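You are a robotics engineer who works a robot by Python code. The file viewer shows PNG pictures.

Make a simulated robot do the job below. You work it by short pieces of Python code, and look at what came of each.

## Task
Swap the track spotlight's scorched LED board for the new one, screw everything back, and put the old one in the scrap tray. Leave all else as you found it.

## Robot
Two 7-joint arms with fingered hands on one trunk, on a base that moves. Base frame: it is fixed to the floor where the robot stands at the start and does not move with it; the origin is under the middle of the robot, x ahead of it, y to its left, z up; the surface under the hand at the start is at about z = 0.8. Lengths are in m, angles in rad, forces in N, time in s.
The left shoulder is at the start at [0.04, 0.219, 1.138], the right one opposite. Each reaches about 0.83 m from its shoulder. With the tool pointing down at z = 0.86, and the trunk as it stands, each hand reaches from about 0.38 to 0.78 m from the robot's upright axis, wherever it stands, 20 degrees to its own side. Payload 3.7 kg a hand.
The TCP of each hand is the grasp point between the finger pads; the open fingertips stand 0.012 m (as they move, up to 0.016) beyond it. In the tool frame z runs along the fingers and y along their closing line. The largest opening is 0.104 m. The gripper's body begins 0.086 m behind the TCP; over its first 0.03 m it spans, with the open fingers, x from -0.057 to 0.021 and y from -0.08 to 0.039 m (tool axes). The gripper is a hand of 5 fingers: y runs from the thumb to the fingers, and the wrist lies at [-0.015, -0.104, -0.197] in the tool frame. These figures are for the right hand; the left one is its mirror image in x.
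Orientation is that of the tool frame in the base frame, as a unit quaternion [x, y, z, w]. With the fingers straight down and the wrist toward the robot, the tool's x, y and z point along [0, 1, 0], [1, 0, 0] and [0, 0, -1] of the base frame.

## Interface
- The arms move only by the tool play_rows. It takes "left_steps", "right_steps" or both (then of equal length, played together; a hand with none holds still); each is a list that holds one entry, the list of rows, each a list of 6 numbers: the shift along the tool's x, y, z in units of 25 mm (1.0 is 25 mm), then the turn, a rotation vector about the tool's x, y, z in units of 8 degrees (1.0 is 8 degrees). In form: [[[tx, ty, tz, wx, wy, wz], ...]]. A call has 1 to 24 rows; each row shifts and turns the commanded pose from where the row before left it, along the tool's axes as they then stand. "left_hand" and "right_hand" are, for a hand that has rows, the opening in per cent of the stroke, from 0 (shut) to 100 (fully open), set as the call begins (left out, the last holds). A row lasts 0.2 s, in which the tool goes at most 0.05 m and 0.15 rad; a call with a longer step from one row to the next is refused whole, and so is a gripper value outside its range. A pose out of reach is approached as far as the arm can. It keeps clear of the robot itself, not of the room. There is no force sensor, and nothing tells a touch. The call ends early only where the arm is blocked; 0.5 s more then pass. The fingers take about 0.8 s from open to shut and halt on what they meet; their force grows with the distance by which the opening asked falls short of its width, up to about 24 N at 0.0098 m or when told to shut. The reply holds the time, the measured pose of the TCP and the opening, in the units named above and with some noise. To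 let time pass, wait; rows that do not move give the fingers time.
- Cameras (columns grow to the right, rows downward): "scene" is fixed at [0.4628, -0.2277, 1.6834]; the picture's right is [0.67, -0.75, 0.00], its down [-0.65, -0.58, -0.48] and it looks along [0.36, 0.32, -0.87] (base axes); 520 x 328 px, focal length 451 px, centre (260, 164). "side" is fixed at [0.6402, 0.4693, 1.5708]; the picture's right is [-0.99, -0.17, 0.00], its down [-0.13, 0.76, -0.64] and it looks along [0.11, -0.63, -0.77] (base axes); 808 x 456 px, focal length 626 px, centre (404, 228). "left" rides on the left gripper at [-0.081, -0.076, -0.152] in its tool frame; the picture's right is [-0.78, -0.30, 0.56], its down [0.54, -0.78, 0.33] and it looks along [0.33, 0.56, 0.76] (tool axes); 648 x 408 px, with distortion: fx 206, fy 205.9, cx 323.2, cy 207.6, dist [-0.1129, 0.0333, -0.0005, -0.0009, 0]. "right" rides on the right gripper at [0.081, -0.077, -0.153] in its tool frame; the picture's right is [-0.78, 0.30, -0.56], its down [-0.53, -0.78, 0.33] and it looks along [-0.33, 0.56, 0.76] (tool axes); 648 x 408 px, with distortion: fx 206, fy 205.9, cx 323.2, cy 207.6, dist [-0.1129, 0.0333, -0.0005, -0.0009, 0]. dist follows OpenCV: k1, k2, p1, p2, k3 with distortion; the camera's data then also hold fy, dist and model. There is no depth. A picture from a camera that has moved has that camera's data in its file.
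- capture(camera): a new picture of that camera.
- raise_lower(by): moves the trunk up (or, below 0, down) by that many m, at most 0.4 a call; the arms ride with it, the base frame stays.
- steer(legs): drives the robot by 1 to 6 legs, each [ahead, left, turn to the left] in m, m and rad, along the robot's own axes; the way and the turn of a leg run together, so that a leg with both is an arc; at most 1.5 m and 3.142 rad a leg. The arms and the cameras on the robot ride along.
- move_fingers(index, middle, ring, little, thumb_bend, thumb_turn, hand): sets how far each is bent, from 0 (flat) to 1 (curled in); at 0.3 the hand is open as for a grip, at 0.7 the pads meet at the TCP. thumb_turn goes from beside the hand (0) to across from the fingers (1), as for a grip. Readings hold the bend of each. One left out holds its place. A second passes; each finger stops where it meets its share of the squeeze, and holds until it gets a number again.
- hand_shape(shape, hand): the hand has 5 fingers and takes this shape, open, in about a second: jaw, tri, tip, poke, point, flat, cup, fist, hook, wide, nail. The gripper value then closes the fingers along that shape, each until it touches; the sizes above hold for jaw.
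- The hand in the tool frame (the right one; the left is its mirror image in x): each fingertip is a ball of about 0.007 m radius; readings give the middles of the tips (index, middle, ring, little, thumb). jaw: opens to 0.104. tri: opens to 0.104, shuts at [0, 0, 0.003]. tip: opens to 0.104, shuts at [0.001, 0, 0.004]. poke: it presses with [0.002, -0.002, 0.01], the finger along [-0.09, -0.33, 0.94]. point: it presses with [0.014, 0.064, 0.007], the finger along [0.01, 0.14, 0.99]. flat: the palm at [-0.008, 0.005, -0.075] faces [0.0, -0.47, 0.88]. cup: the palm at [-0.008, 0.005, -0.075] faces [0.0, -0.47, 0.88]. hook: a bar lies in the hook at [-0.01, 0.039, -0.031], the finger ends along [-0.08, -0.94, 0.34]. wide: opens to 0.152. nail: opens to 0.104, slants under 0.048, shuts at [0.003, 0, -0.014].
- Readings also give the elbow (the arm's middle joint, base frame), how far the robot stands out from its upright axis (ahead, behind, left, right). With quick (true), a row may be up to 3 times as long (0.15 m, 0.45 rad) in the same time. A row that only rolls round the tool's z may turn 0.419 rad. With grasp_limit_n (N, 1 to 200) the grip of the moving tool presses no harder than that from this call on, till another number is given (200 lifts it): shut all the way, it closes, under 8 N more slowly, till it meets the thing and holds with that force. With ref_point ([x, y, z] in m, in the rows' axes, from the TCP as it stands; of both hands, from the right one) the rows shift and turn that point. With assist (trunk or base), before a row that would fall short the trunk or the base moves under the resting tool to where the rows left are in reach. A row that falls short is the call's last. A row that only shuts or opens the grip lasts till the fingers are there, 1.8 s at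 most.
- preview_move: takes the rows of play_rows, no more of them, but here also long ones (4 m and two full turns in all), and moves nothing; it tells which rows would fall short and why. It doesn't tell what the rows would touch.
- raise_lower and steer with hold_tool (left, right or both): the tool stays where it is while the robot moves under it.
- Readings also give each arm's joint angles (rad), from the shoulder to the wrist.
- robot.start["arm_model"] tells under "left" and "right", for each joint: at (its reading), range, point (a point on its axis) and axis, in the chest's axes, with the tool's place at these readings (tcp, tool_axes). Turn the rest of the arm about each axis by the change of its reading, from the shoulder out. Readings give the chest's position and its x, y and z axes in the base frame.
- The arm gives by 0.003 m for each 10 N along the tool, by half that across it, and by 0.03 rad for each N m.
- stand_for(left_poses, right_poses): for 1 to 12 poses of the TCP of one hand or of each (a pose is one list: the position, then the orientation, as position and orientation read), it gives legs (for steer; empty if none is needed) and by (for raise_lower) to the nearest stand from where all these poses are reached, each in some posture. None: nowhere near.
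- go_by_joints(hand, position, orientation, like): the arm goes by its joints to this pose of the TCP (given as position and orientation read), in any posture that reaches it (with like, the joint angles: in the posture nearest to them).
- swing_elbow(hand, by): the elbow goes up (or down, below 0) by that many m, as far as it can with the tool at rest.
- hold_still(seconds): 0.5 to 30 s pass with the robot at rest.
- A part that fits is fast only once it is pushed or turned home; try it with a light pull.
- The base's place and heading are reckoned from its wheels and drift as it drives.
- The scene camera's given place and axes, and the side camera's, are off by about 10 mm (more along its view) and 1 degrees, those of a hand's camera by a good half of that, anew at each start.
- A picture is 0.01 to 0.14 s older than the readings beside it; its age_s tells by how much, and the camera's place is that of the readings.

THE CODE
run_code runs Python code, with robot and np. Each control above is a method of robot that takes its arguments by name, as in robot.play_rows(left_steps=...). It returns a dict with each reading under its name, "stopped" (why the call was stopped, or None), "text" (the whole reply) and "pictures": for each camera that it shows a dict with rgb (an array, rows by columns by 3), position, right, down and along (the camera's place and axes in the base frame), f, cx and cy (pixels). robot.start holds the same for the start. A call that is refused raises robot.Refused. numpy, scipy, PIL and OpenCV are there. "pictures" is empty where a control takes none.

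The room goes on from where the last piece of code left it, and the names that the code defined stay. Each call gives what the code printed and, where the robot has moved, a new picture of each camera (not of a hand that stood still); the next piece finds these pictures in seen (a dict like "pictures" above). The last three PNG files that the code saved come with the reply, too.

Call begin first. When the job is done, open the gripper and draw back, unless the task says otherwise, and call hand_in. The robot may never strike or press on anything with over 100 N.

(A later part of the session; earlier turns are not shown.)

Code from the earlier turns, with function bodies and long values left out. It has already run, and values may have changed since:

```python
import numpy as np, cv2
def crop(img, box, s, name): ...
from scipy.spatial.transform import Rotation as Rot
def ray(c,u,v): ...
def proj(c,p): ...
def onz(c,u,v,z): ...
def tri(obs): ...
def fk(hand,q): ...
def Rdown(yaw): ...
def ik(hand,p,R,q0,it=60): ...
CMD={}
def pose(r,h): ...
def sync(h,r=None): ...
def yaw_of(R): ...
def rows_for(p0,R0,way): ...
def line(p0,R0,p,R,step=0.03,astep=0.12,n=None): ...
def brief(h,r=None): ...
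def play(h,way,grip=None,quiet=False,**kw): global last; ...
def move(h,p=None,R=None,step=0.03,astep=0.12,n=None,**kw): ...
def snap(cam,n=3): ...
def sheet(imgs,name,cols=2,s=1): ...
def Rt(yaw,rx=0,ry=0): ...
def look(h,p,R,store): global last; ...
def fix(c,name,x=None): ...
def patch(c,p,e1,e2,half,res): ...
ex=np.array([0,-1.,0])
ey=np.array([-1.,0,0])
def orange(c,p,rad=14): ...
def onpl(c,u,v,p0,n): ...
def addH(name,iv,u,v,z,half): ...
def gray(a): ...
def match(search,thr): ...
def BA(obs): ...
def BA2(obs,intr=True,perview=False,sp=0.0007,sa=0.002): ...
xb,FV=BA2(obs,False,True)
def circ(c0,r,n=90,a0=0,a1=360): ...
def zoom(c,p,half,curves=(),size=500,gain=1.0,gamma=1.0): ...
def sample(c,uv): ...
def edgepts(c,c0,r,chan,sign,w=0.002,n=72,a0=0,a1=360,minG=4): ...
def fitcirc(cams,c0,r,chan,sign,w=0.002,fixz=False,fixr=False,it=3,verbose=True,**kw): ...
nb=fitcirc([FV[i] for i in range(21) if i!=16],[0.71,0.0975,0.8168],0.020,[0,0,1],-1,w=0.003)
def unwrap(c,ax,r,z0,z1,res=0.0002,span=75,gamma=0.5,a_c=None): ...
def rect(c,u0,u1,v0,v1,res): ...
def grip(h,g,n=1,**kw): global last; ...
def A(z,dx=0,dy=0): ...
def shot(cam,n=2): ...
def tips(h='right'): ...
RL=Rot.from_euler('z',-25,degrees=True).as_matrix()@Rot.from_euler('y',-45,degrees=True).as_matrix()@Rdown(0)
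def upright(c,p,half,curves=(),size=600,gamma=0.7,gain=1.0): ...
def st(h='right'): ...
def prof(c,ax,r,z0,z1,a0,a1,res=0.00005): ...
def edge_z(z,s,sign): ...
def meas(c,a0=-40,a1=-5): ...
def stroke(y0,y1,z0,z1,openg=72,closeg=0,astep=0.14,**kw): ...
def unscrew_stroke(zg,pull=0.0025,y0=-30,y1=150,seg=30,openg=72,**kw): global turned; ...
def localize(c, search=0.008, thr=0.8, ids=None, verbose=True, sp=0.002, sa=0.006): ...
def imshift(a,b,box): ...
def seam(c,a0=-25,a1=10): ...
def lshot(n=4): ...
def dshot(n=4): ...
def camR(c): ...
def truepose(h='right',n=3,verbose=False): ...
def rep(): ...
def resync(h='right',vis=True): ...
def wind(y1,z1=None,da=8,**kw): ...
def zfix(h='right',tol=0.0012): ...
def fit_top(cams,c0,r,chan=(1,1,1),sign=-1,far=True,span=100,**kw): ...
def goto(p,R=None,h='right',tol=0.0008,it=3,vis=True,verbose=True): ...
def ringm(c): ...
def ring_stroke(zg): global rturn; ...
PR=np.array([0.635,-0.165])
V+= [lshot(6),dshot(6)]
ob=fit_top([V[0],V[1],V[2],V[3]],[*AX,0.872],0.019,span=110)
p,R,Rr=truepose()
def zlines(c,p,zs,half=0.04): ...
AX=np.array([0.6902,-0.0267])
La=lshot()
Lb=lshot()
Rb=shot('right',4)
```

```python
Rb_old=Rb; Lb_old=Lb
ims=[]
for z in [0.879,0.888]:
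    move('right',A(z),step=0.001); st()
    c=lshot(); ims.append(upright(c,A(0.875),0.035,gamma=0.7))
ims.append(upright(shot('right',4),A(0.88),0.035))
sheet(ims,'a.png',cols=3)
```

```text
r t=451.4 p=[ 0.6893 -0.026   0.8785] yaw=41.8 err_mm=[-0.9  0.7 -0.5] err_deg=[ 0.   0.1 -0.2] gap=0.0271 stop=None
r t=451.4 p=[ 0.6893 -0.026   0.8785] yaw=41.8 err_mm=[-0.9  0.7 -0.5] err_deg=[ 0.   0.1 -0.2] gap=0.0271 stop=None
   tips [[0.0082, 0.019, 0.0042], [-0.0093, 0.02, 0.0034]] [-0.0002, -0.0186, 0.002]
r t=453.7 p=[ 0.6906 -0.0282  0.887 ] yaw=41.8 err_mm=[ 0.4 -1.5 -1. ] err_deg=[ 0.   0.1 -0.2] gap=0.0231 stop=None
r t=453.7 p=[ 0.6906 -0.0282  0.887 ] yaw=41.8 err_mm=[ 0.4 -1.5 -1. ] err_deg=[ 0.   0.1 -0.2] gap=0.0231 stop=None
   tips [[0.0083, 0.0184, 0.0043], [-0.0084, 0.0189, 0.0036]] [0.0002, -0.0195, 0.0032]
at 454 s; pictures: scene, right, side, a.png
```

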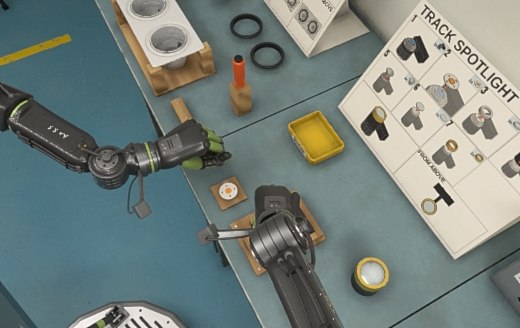

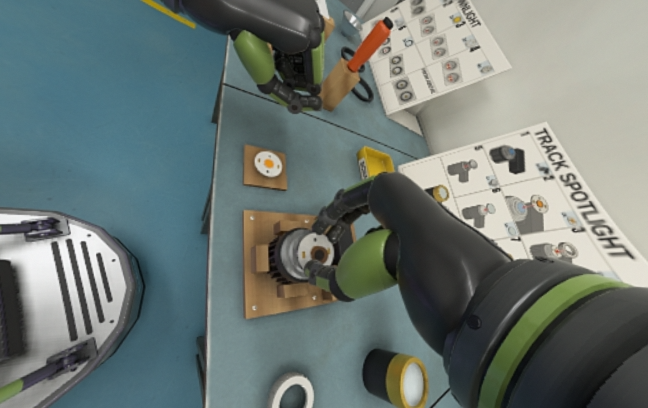

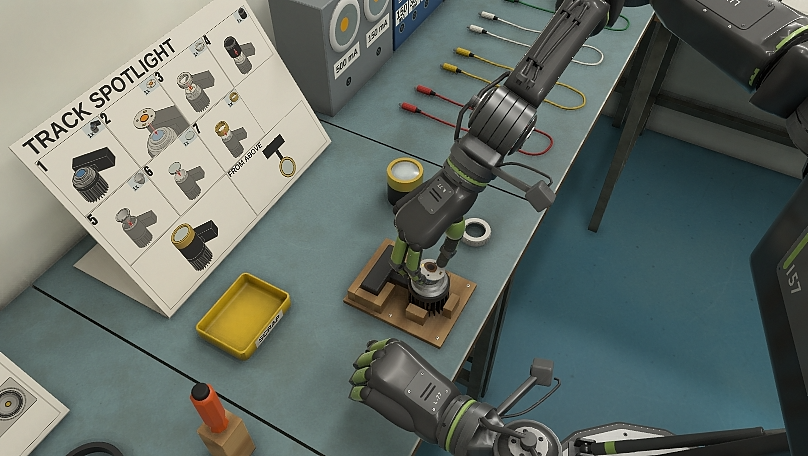

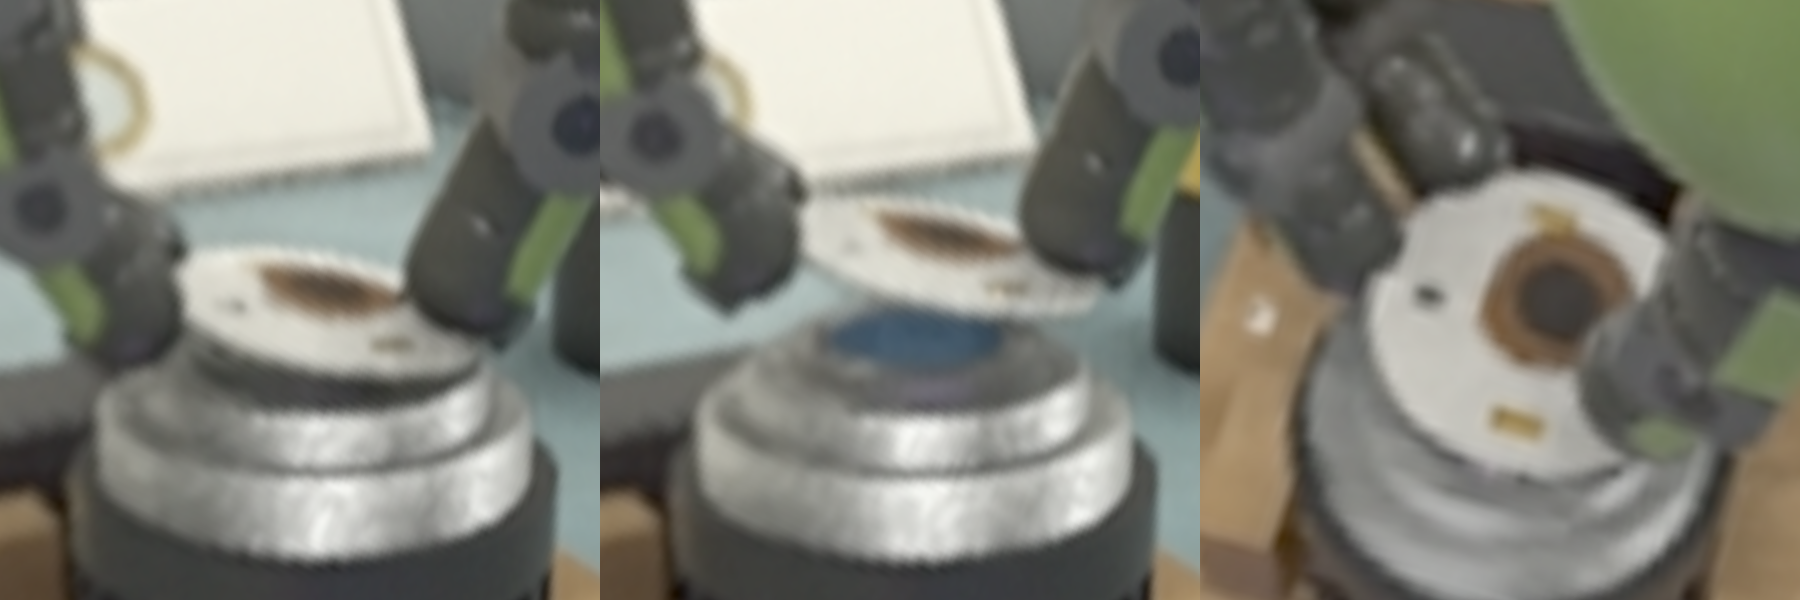

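```python
tc=[tri([(FV[20],*a),(FV[19],*b)]) for a,b in [((245,272.5),(343.5,146)),((290,293),(313,162.5)),((245,353),(288.5,124)),((197,327),(318,110.5))]]
for t in tc: print(t)
TC=np.mean([t[0] for t in tc],0); print(TC)
def Ry(yaw,tilt): return Rot.from_euler('z',yaw,degrees=True).as_matrix()@Rot.from_euler('y',-tilt,degrees=True).as_matrix()@Rdown(0)
for yaw,tilt in [(42,0),(42,8),(25,0),(25,8),(55,10)]:
    way=line(*CMD['right'],[TC[0]-0.005,TC[1]-0.012,0.89],Ry(yaw,tilt)); way+=line(*way[-1],[TC[0]-0.005,TC[1]-0.012,0.822],Ry(yaw,tilt))
    print(yaw,tilt,robot.preview_move(right_steps=[rows_for(*CMD['right'],way)])['text'].split('\n')[0])
st()
```

```text
(array([ 0.9567, -0.0155,  0.8241]), [0.0001, 0.0001])
(array([0.8809, 0.0072, 0.8233]), [0.001, 0.001])
(array([0.9141, 0.11  , 0.8266]), [0.0023, 0.0023])
(array([0.9896, 0.0848, 0.8268]), [0.0006, 0.0006])
[0.9353 0.0466 0.8252]
42 0 right hand would fall short: row 10, 12 (row 10: joint 4 at its end (1 is at the shoulder); short by 0.022 m and 0.0 rad; the last pose is in reach with the trunk moved by -0.1 m; with assist the robot looks for a place from which the rows are in reach)
42 8 every row is in reach
25 0 every row is in reach
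25 8 every row is in reach
55 10 right hand would fall short: row 10, 11, 12 (row 10: the arm is stretched; short by 0.022 m and 0.0 rad; the last pose is in reach with the trunk moved by -0.1 m; with assist the robot looks for a place from which the rows are in reach)
r t=453.7 p=[ 0.6906 -0.0282  0.887 ] yaw=41.8 err_mm=[ 0.4 -1.5 -1. ] err_deg=[ 0.   0.1 -0.2] gap=0.0231 stop=None
   tips [[0.0083, 0.0184, 0.0043], [-0.0084, 0.0189, 0.0036]] [0.0002, -0.0195, 0.0032]
at 454 s; pictures: scene, side
```

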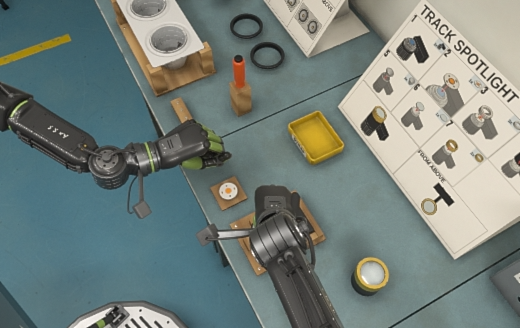

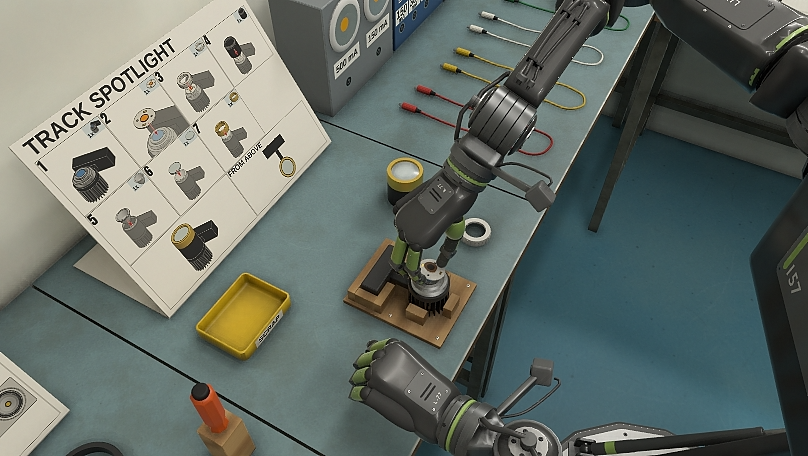

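```python
TP=np.array([0.932,0.038])
way=line(*CMD['right'],A(0.893),CMD['right'][1],step=0.003)
way+=line(*way[-1],[0.80,0.0,0.885],Rdown(32),step=0.012)
way+=line(*way[-1],[*TP,0.845],Rdown(25),step=0.012)
way+=line(*way[-1],[*TP,0.826],Rdown(25),step=0.005)
play('right',way); st()
Da=dshot(); Ra=shot('right',3)
sheet([upright(c,[*TP,0.82],0.07,gamma=0.8) for c in [Da,Ra]],'a.png',cols=2)
```

```text
r t=460.9 p=[0.9321 0.04   0.8244] yaw=24.9 err_mm=[ 0.1  2.  -1.6] err_deg=[ 0.2 -0.1 -0.1] gap=0.0229 stop=None
r t=460.9 p=[0.9321 0.04   0.8244] yaw=24.9 err_mm=[ 0.1  2.  -1.6] err_deg=[ 0.2 -0.1 -0.1] gap=0.0229 stop=None
   tips [[0.0093, 0.0174, 0.0042], [-0.0088, 0.0186, 0.0037]] [0.0007, -0.0203, 0.0028]
at 461 s; pictures: scene, right, side, a.png
```

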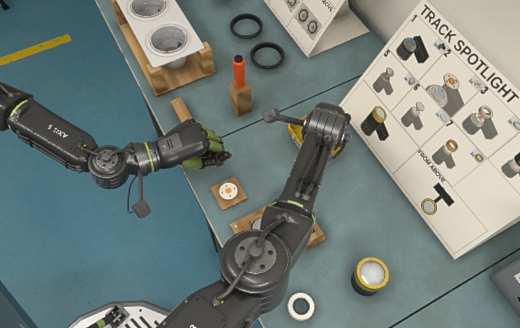

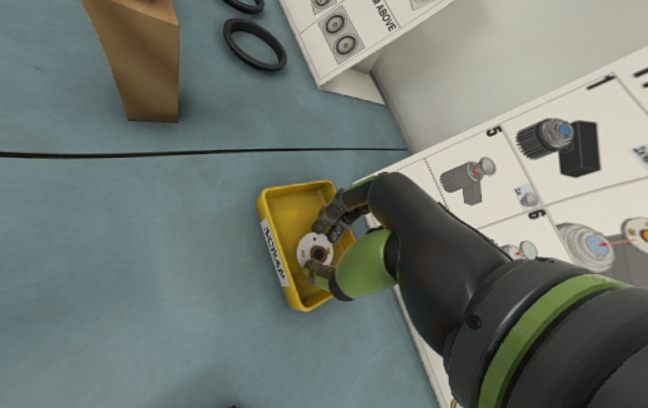

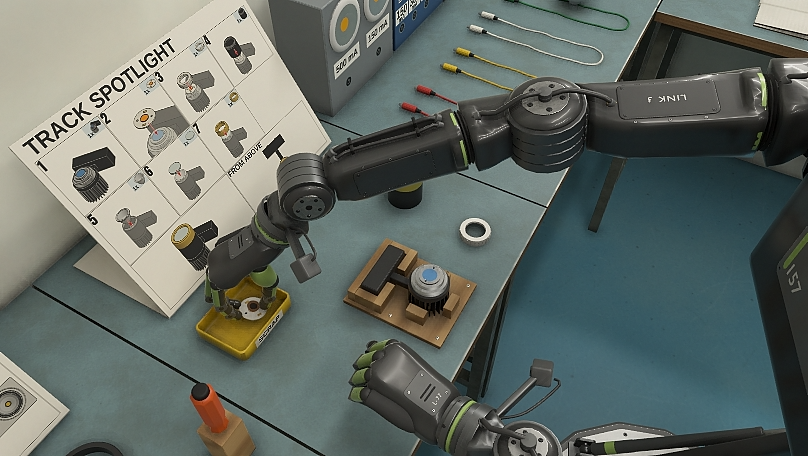

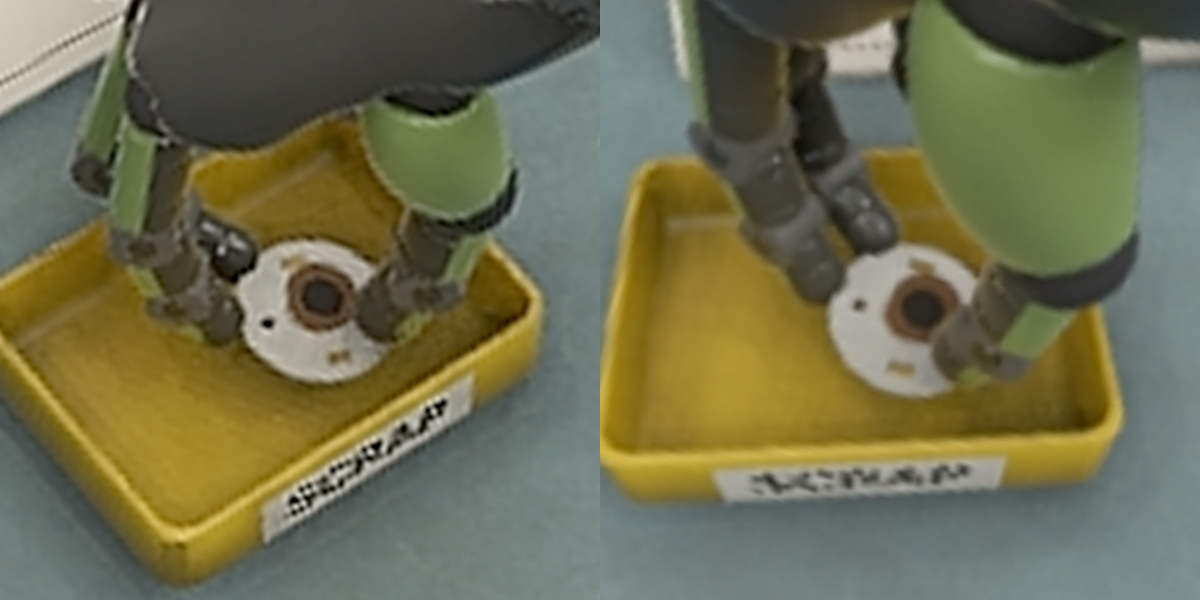

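```python
move('right',[*TP,0.8185],step=0.002)
grip('right',44,n=2,grasp_limit_n=200); st()
move('right',[*TP,0.88],step=0.01)
move('right',[0.80,-0.06,0.91],20,step=0.02)
V=[]
move('right',[0.77,-0.10,0.895],Rt(20,0,-20)); V.append(localize(shot('right',6)))
move('right',[0.74,-0.12,0.90],20); V.append(localize(shot('right',6)))
V+= [lshot(8),dshot(8)]
sheet([upright(c,A(0.870),0.03,gamma=1.0) for c in V],'a.png',cols=2)
sheet([upright(V[3],[*TP,0.81],0.07,gamma=1.0)]+[upright(c,nb[:3],0.035,gamma=1.0) for c in [V[0],V[2]]],'b.png',cols=3)
```

```text
r t=462.0 p=[0.9324 0.0383 0.8181] yaw=25.0 err_mm=[ 0.4  0.3 -0.4] err_deg=[ 0.1 -0.1  0. ] gap=0.0241 stop=None
r t=463.6 p=[0.9326 0.038  0.8183] yaw=25.0 err_mm=[ 0.6  0.  -0.2] err_deg=[ 0.2 -0.1  0. ] gap=0.0458 stop=None
   tips [[0.0089, 0.0302, 0.0044], [-0.0088, 0.0297, 0.0042]] [-0.0002, -0.0307, 0.0032]
r t=465.5 p=[0.9304 0.037  0.8804] yaw=25.0 err_mm=[-1.6 -1.   0.4] err_deg=[0.2 0.1 0. ] gap=0.0458 stop=None
r t=468.2 p=[ 0.8    -0.0608  0.9099] yaw=20.2 err_mm=[ 0.  -0.8 -0.1] err_deg=[0.2 0.  0.2] gap=0.0458 stop=None
r t=469.4 p=[ 0.7694 -0.1011  0.8956] yaw=21.1 err_mm=[-0.6 -1.1  0.6] err_deg=[0.4 0.1 0.1] gap=0.0458 stop=None
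['sh0', 'sh1', 'sh2', 'sh3', 'sh6', 'sh8'] shift mm [-0.7 -1.4 -0. ] rot [ 0.2  -0.06  0.15] res 0.09
r t=470.3 p=[ 0.7395 -0.1204  0.8974] yaw=20.0 err_mm=[-0.5 -0.4 -2.6] err_deg=[ 0.1  0.1 -0. ] gap=0.0458 stop=None
['s2', 's3', 'sh0', 'sh1', 'sh2', 'sh3', 'sh4', 'sh5', 'sh6', 'sh8'] shift mm [-0.8  0.4  1.4] rot [0.34 0.29 0.14] res 0.08
at 470 s; pictures: scene, right, side, a.png, b.png
```

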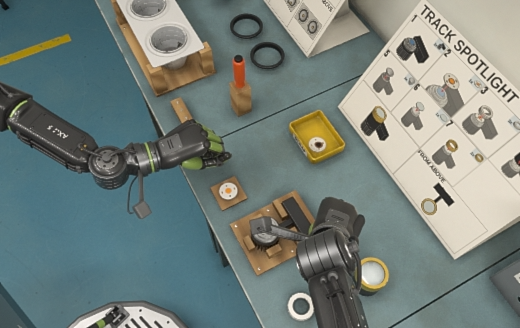

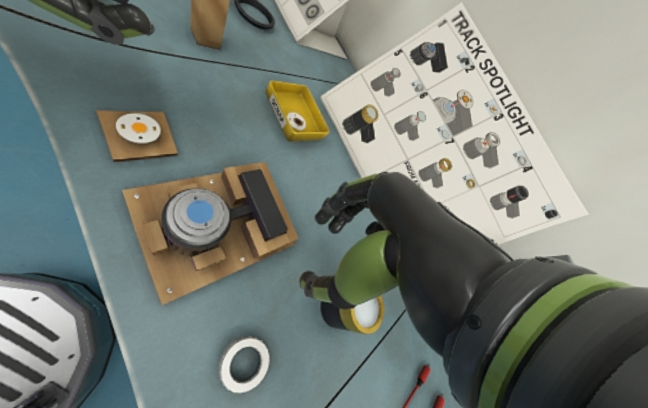

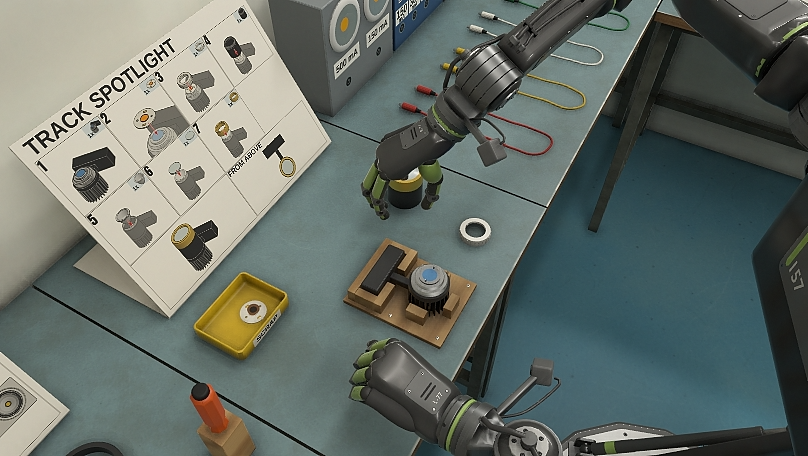

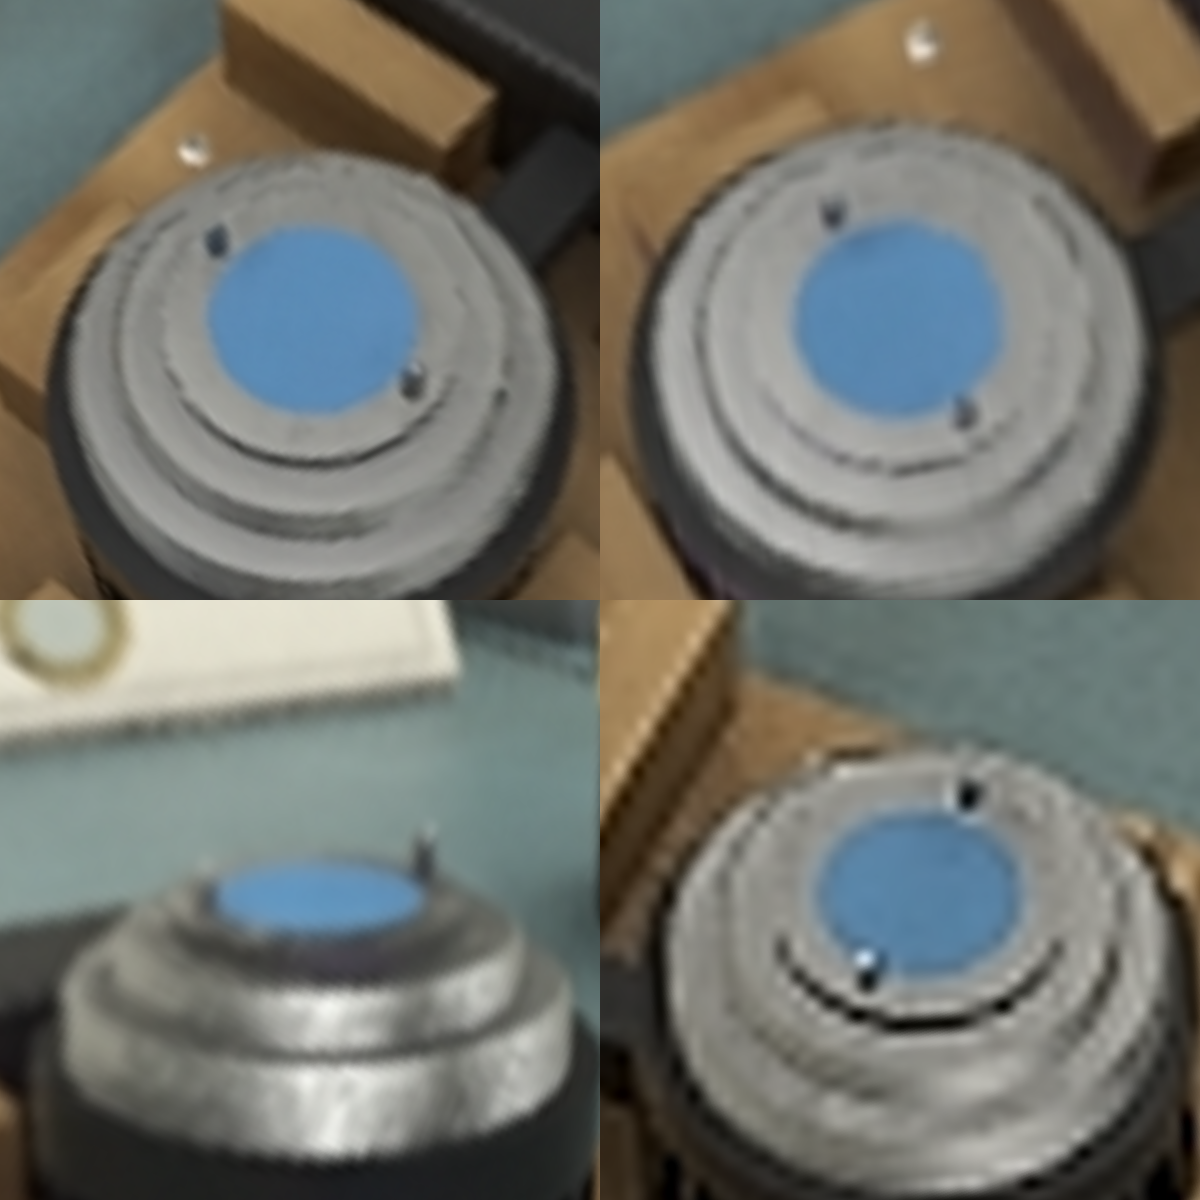

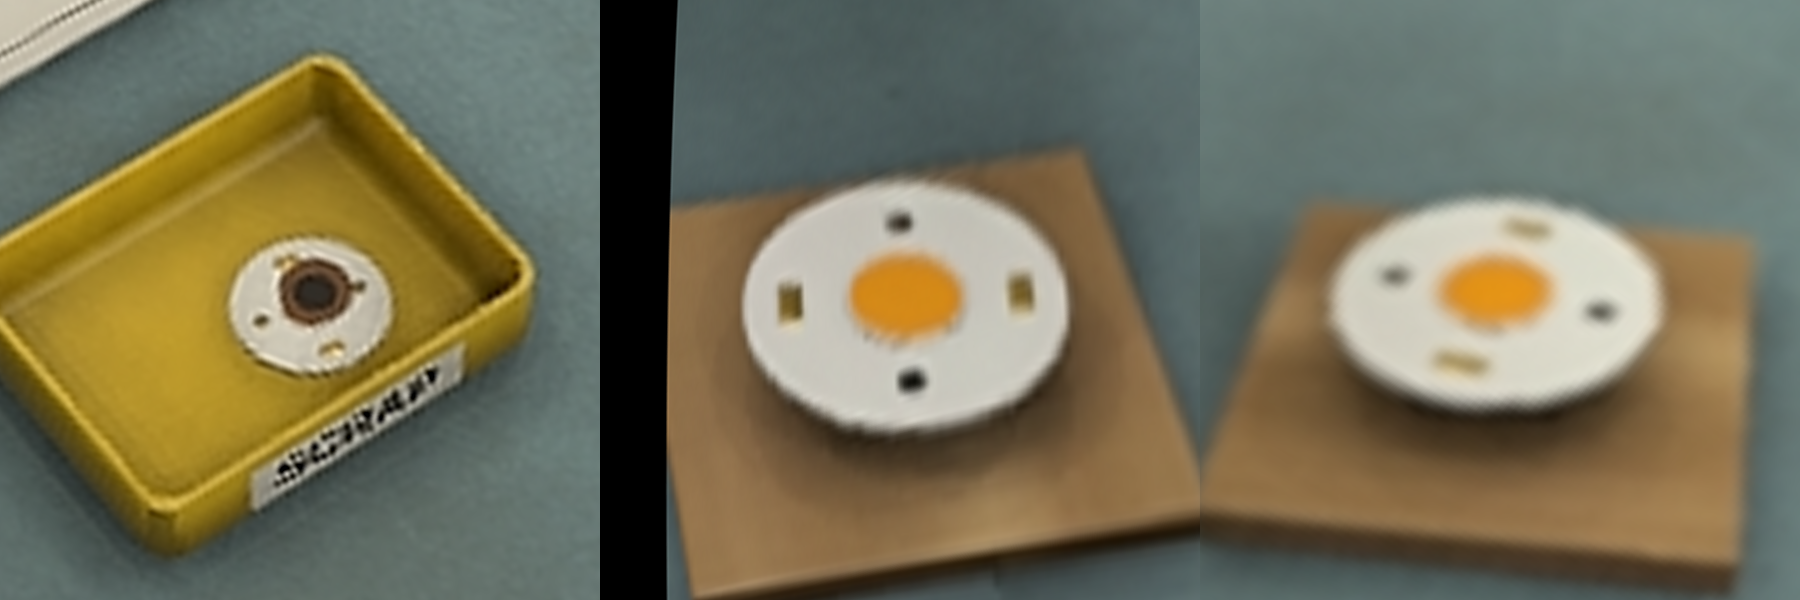

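```python
Vseat=V
LP0=(np.array([0.745,0.135,0.885]),RL)
way=line(*CMD['left'],[0.72,0.20,0.89],Ry(-15,45),step=0.02); way+=line(*way[-1],[0.69,0.25,0.862],Ry(0,45),step=0.02)
print(robot.preview_move(left_steps=[rows_for(*CMD['left'],way)])['text'].split('\n')[0])
play('left',way)
NB=nb[:2].copy()
move('right',[0.73,-0.06,0.92],34,grip=54)
move('right',[*NB,0.91],34,step=0.02)
move('right',[*NB,0.845],34,step=0.012)
p,R,Ra=truepose(verbose=True); print(p)
La=localize(shot('left',6)); print(La['position'])
sheet([upright(c,[*NB,0.825],0.045,[circ(nb[:3],0.019,30),tips()[[0,1,4]]],gamma=0.8) for c in [La,Ra,dshot()]],'a.png',cols=3)
```

```text
every row is in reach
l t=472.4 p=[0.6879 0.2484 0.8629] yaw=-0.3 err_mm=[-2.1 -1.6  0.9] err_deg=[ 0.   0.  -0.3] gap=0.0001 stop=None
r t=473.5 p=[ 0.7271 -0.0607  0.9186] yaw=33.7 err_mm=[-2.9 -0.7 -1.4] err_deg=[-0.2  0.1 -0.3] gap=0.0543 stop=None
r t=475.6 p=[0.7085 0.098  0.9097] yaw=33.9 err_mm=[-1.4  0.7 -0.3] err_deg=[-0.1  0.2 -0.1] gap=0.0543 stop=None
r t=477.9 p=[0.7094 0.0964 0.8443] yaw=33.9 err_mm=[-0.5 -0.9 -0.7] err_deg=[ 0.1  0.2 -0.1] gap=0.0543 stop=None
['s1', 'jl', 'sh0', 'sh1', 'sh3', 'sh4'] shift mm [-0.9  0.4  0.2] rot [ 0.07 -0.    0.04] res 0.16
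[0.7086 0.097  0.8445]
no landmarks
[0.5144 0.1606 0.9165]
at 478 s; pictures: scene, right, left, side, a.png
```

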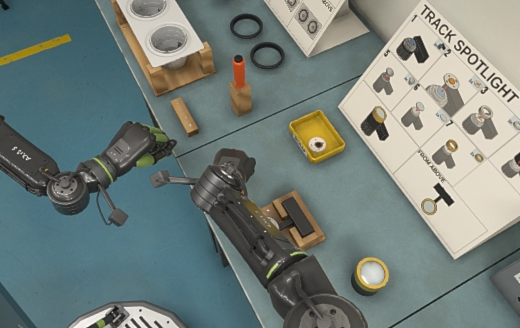

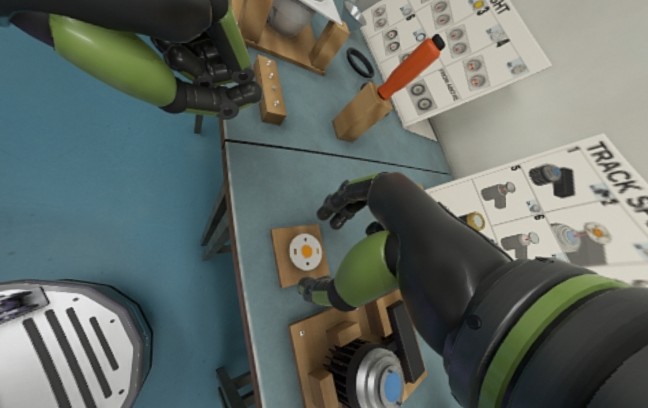

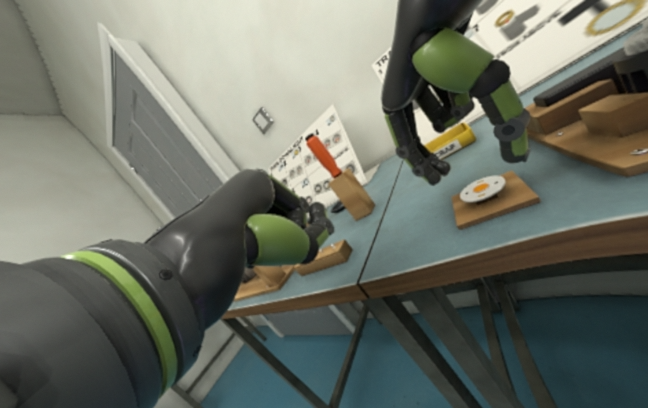

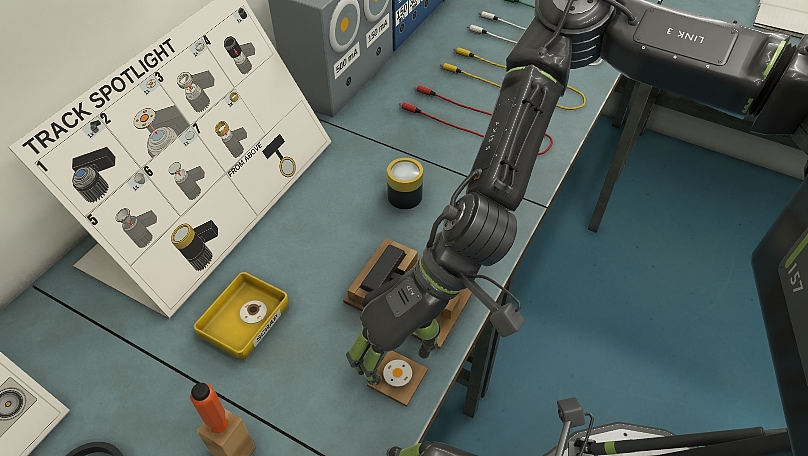

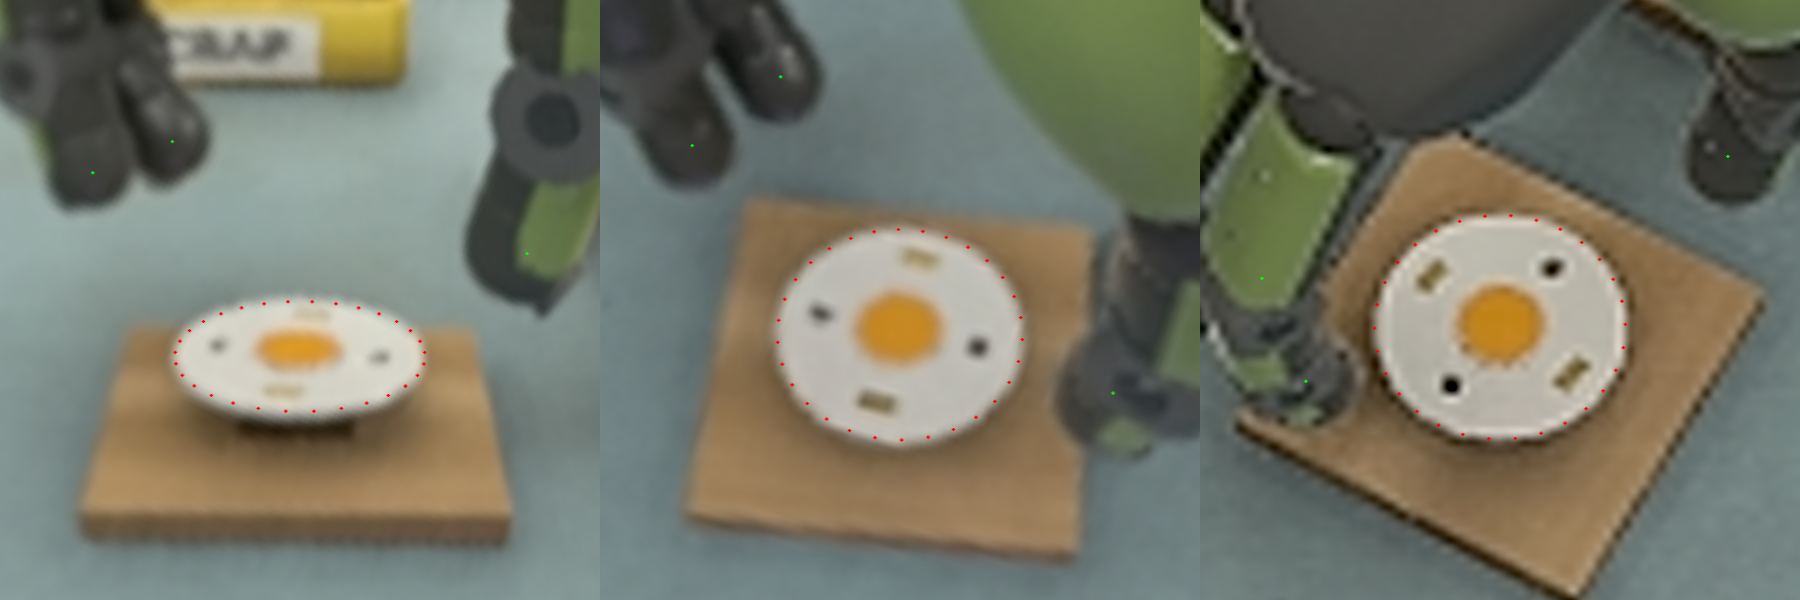

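```python
def blob(c,p,rad=0.0028,dark=True):
    # centroid of a small dark spot near p, in pixels
    I=patch(c,np.array(p),ex,ey,rad*1.6,0.0001).astype(float).mean(2); n=I.shape[0]; yy,xx=np.mgrid[:n,:n]-(n-1)/2
    cx=cy=0
    for _ in range(4):
        rr=np.hypot(xx-cx,yy-cy)*0.0001; bg=np.median(I[(rr>rad*0.95)&(rr<rad*1.25)])
        w=np.clip(bg-I-0.15*(bg-I[rr<rad].min()),0,None)*(rr<rad); cx=(w*xx).sum()/w.sum(); cy=(w*yy).sum()/w.sum()
    return proj(c,np.array(p)+cx*0.0001*ex+cy*0.0001*ey)[0]
u_=np.array([np.cos(np.radians(62.8)),np.sin(np.radians(62.8)),0]); c0=np.array([*NB,0.8168])
cams=[FV[i] for i in [1,6,8,10,15,18,20]]
H=[tri([(c,*blob(c,c0+s*0.0125*u_)) for c in cams]) for s in(1,-1)]
for h in H: print(h)
d=H[0][0]-H[1][0]; print('spacing',np.linalg.norm(d),'dir',np.degrees(np.arctan2(d[1],d[0])),'mid',(H[0][0]+H[1][0])/2)
move('right',[*NB,0.825],step=0.006,grip=50)
goto([*NB,0.8175],34,it=4,tol=0.0007); st()
grip('right',42,n=2); st()
La=shot('left',6); Ra=localize(shot('right',4))
sheet([upright(c,[*NB,0.818],0.035,[circ(c0,0.019,30),tips()[[0,1,4]]],gamma=0.8,size=750) for c in [La,Ra]],'a.png',cols=2)
```

```text
(array([0.7154, 0.1085, 0.8163]), [0.0001, 0.0003, 0.0002, 0.0002, 0.0004, 0.0004, 0.0003])
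(array([0.7041, 0.0862, 0.8163]), [0.0002, 0.0002, 0.0001, 0.0002, 0.0003, 0.0, 0.0001])
spacing 0.024934385041249268 dir 62.966987873713414 mid [0.7097 0.0973 0.8163]
r t=479.1 p=[0.7098 0.0972 0.8252] yaw=33.9 err_mm=[-0.1 -0.1  0.2] err_deg=[ 0.1  0.2 -0.1] gap=0.0519 stop=None
  goto err [-0.9 -0.4  2.2] [-0.05  0.18 -0.01]
  goto err [-0.8 -0.3  2.2] [-0.05  0.18 -0.01]
  goto err [-0.9  1.4  0.5] [ 0.11 -0.31  0.2 ]
  goto err [-0.4  1.4  1.1] [ 0.03 -0.16  0.01]
r t=481.7 p=[0.7098 0.0984 0.8181] yaw=34.1 err_mm=[-0.1  1.1  0.6] err_deg=[ 0.1 -0.2  0.1] gap=0.053 stop=None
   tips [[0.009, 0.0332, 0.0048], [-0.0093, 0.0336, 0.0041]] [0.0006, -0.0351, 0.0039]
r t=482.8 p=[0.7127 0.0992 0.8181] yaw=33.7 err_mm=[2.8 1.9 0.6] err_deg=[ 0.4 -0.2 -0.3] gap=0.0377 stop=None
   tips [[0.0088, 0.0259, 0.004], [-0.0087, 0.0262, 0.0034]] [-0.0001, -0.0238, 0.0016]
['s1', 'jl', 'sh0', 'sh3', 'sh4', 'sh6'] shift mm [1.3 1.2 1.1] rot [-0.22  0.03 -0.12] res 0.11
at 483 s; pictures: scene, right, side, a.png
```

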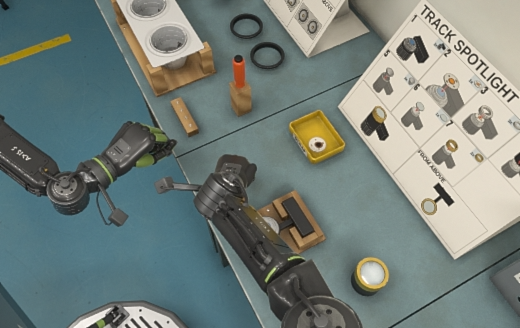

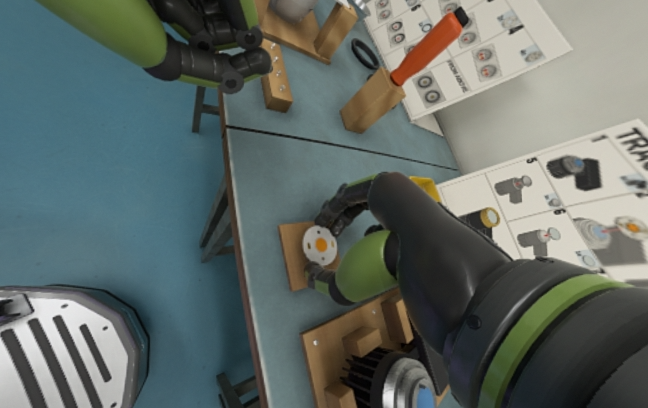

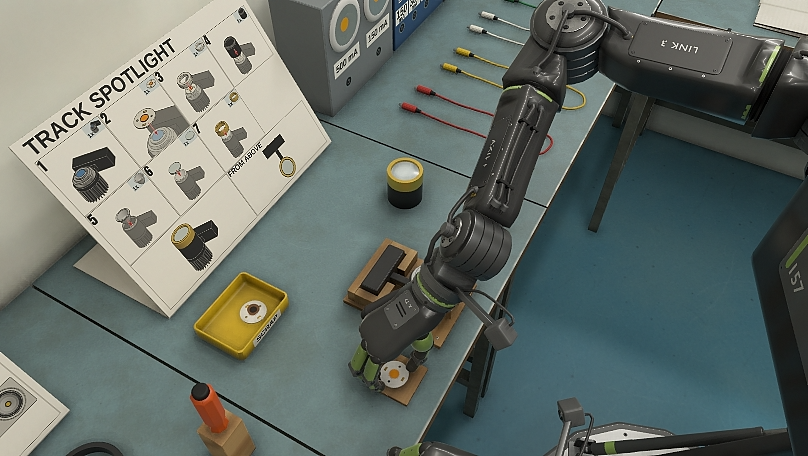

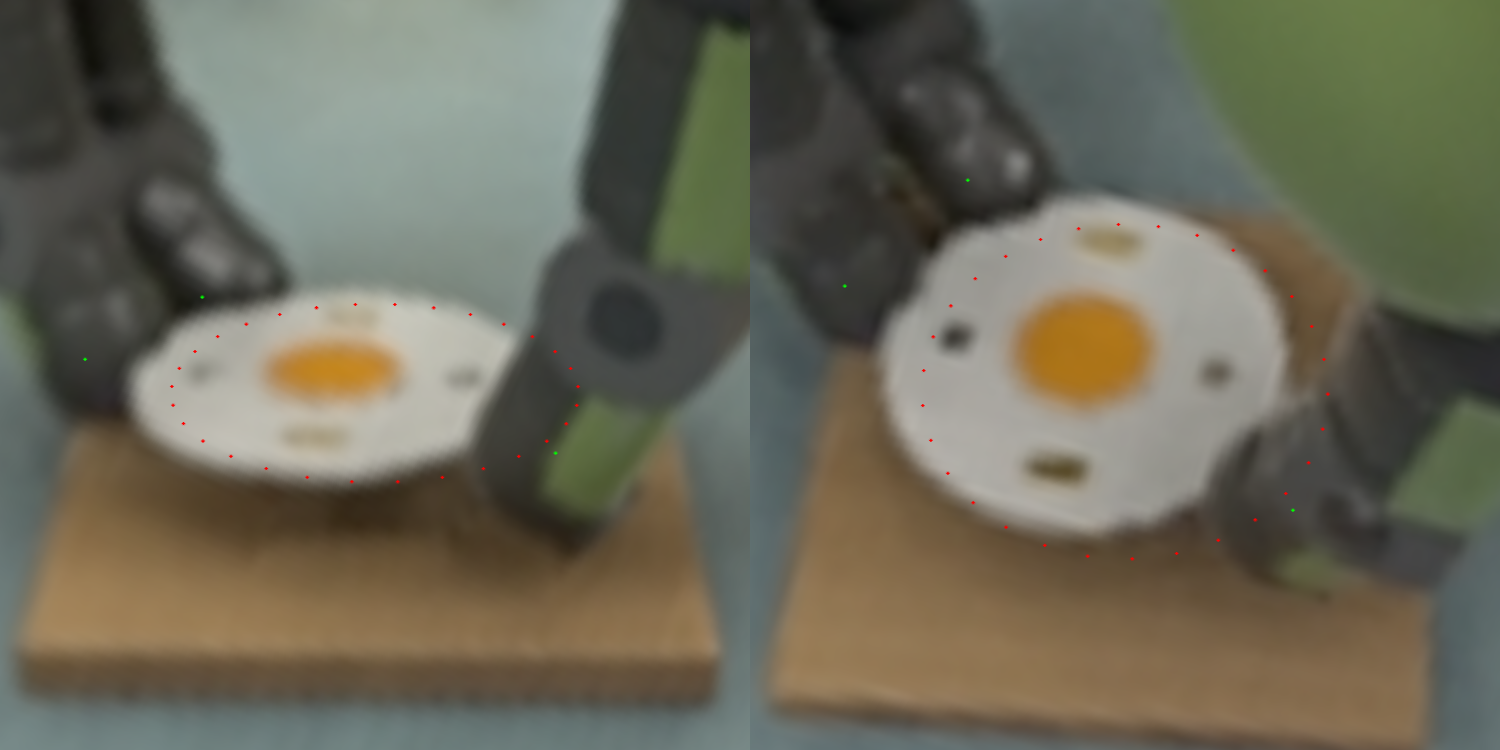

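```python
grip('right',0,n=3,grasp_limit_n=6); st()
La=shot('left',6); Ra=shot('right',4)
p0=CMD['right'][0].copy()
move('right',p0+[0,0,0.007],step=0.001); st()
Lb=shot('left',6); Rb=shot('right',4)
sheet([upright(c,[*NB,0.820],0.035,gamma=0.8,size=600) for c in [La,Ra,Lb,Rb]],'a.png',cols=2)
```

```text
r t=483.8 p=[0.7116 0.0973 0.8185] yaw=33.6 err_mm=[ 1.7 -0.   1. ] err_deg=[ 0.3  0.1 -0.4] gap=0.0346 stop=None
   tips [[0.0083, 0.0218, 0.0035], [-0.0084, 0.0229, 0.003]] [-0.0001, -0.0238, 0.0016]
r t=485.6 p=[0.7118 0.0982 0.8223] yaw=33.5 err_mm=[ 1.9  0.9 -2.2] err_deg=[ 0.2  0.  -0.5] gap=0.0323 stop=None
r t=485.6 p=[0.7118 0.0982 0.8223] yaw=33.5 err_mm=[ 1.9  0.9 -2.2] err_deg=[ 0.2  0.  -0.5] gap=0.0323 stop=None
   tips [[0.0083, 0.024, 0.0039], [-0.0095, 0.0229, 0.004]] [0.0008, -0.0235, 0.0031]
at 486 s; pictures: scene, right, side, a.png
```

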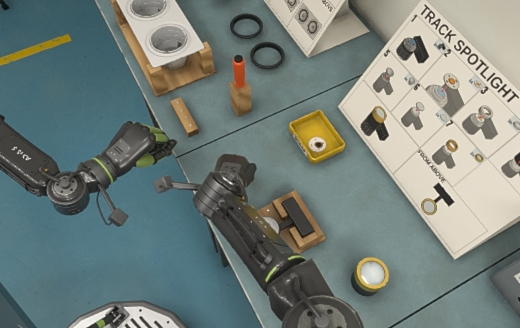

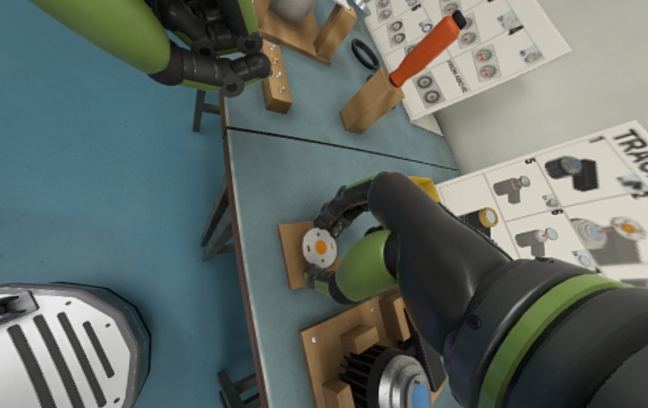

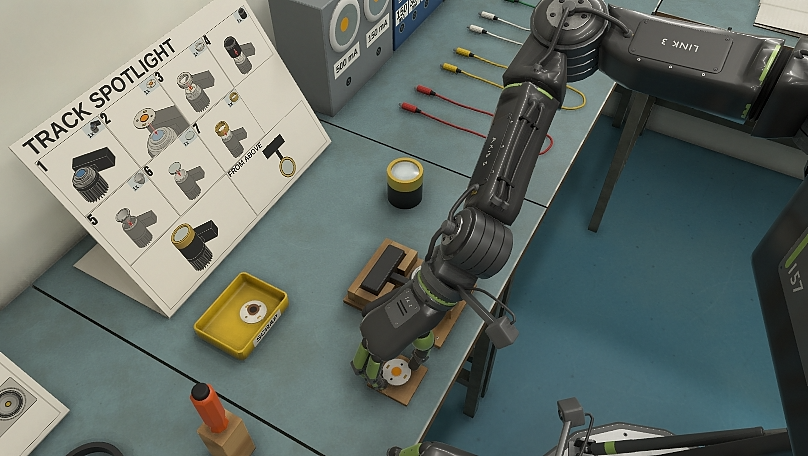

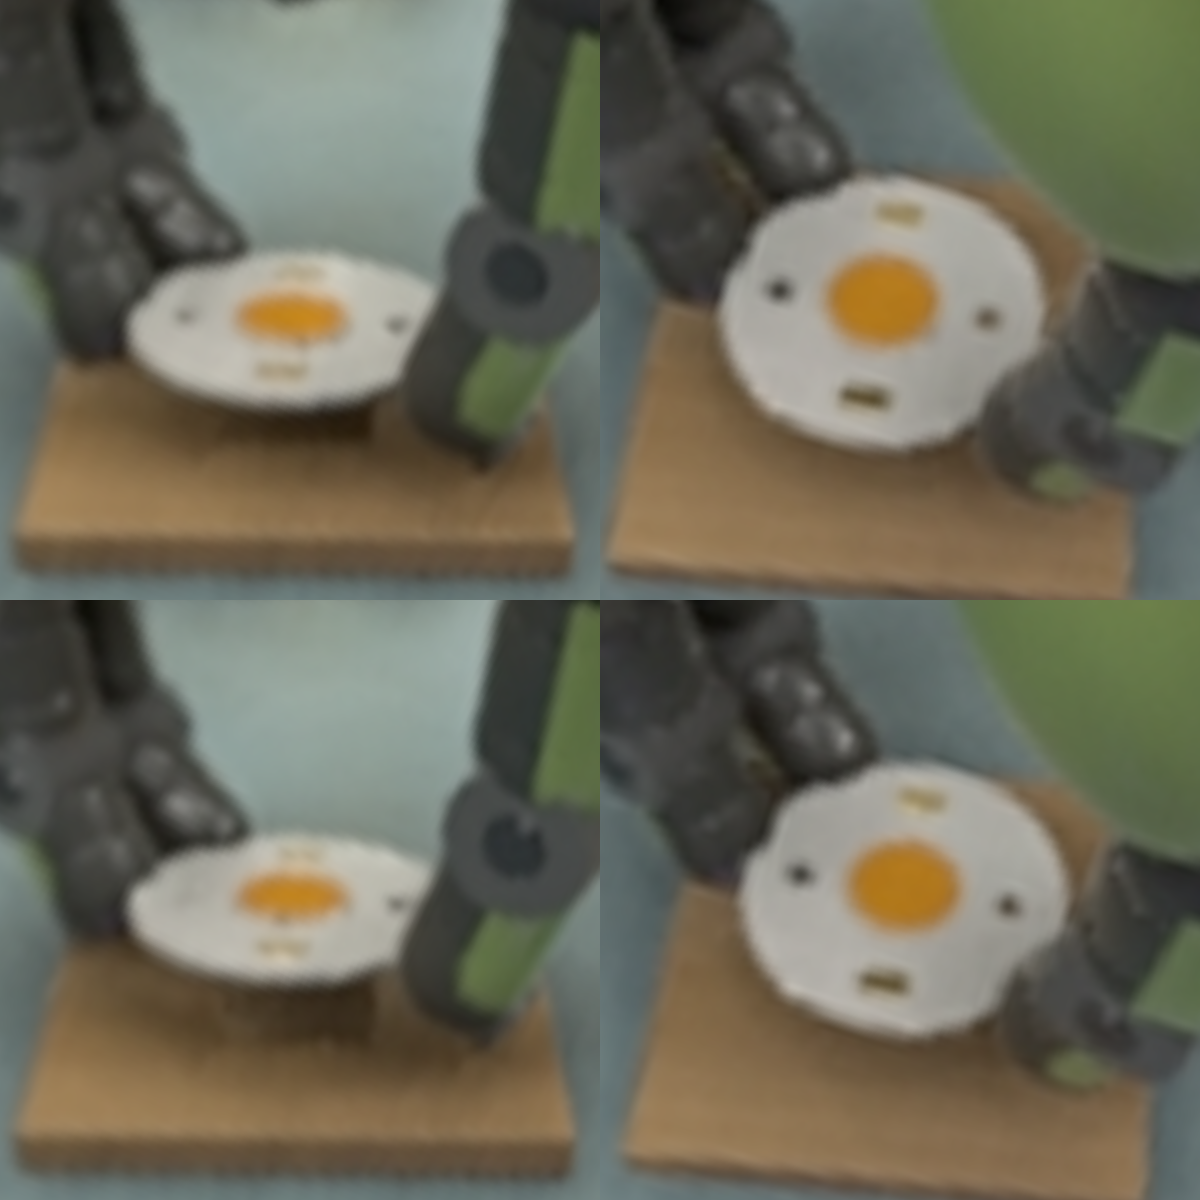

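```python
p0=CMD['right'][0].copy()
move('right',[p0[0],p0[1],0.905],step=0.008)
move('right',A(0.90),42,step=0.012); st()
way=line(*CMD['left'],[0.72,0.20,0.89],Ry(-15,45),step=0.02); way+=line(*way[-1],[0.755,0.125,0.875],RL,step=0.02)
play('left',way)
move('right',A(0.888),42,step=0.004); st()
La=localize(shot('left',6)); Ra=localize(shot('right',6)); Da=dshot(6)
sheet([upright(c,A(0.878),0.035,gamma=0.8,size=600) for c in [La,Ra,Da]],'a.png',cols=3)
```

```text
r t=488.4 p=[0.7113 0.0971 0.9009] yaw=33.8 err_mm=[ 1.4 -0.2 -4.1] err_deg=[ 0.1 -0.1 -0.2] gap=0.0327 stop=None
r t=491.1 p=[ 0.6901 -0.0278  0.8947] yaw=41.7 err_mm=[-0.1 -1.1 -5.3] err_deg=[ 0.2  0.2 -0.3] gap=0.0325 stop=None
r t=491.1 p=[ 0.6901 -0.0278  0.8947] yaw=41.7 err_mm=[-0.1 -1.1 -5.3] err_deg=[ 0.2  0.2 -0.3] gap=0.0325 stop=None
   tips [[0.0092, 0.0227, 0.0037], [-0.0095, 0.0229, 0.004]] [0.0008, -0.0235, 0.0031]
l t=493.3 p=[0.7541 0.1228 0.8771] yaw=-24.9 err_mm=[-0.9 -2.2  2.1] err_deg=[-0.2 -0.1 -0.1] gap=0.0001 stop=None
r t=495.3 p=[ 0.6906 -0.0266  0.8838] yaw=41.7 err_mm=[ 0.4  0.1 -4.2] err_deg=[ 0.2  0.2 -0.3] gap=0.033 stop=None
r t=495.3 p=[ 0.6906 -0.0266  0.8838] yaw=41.7 err_mm=[ 0.4  0.1 -4.2] err_deg=[ 0.2  0.2 -0.3] gap=0.033 stop=None
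   tips [[0.0092, 0.0227, 0.0037], [-0.0088, 0.0232, 0.0032]] [0.0008, -0.0235, 0.0031]
['s1', 'sh0', 'sh1', 'sh3', 'sh4', 'sh6', 'sh8'] shift mm [2.1 0.3 1.4] rot [0.03 0.01 0.05] res 0.04
['s2', 'jl', 'sh0', 'sh1', 'sh3', 'sh4', 'sh8'] shift mm [ 0.1 -0.1  0.9] rot [ 0.08 -0.06 -0.09] res 0.08
at 495 s; pictures: scene, right, left, side, a.png
```

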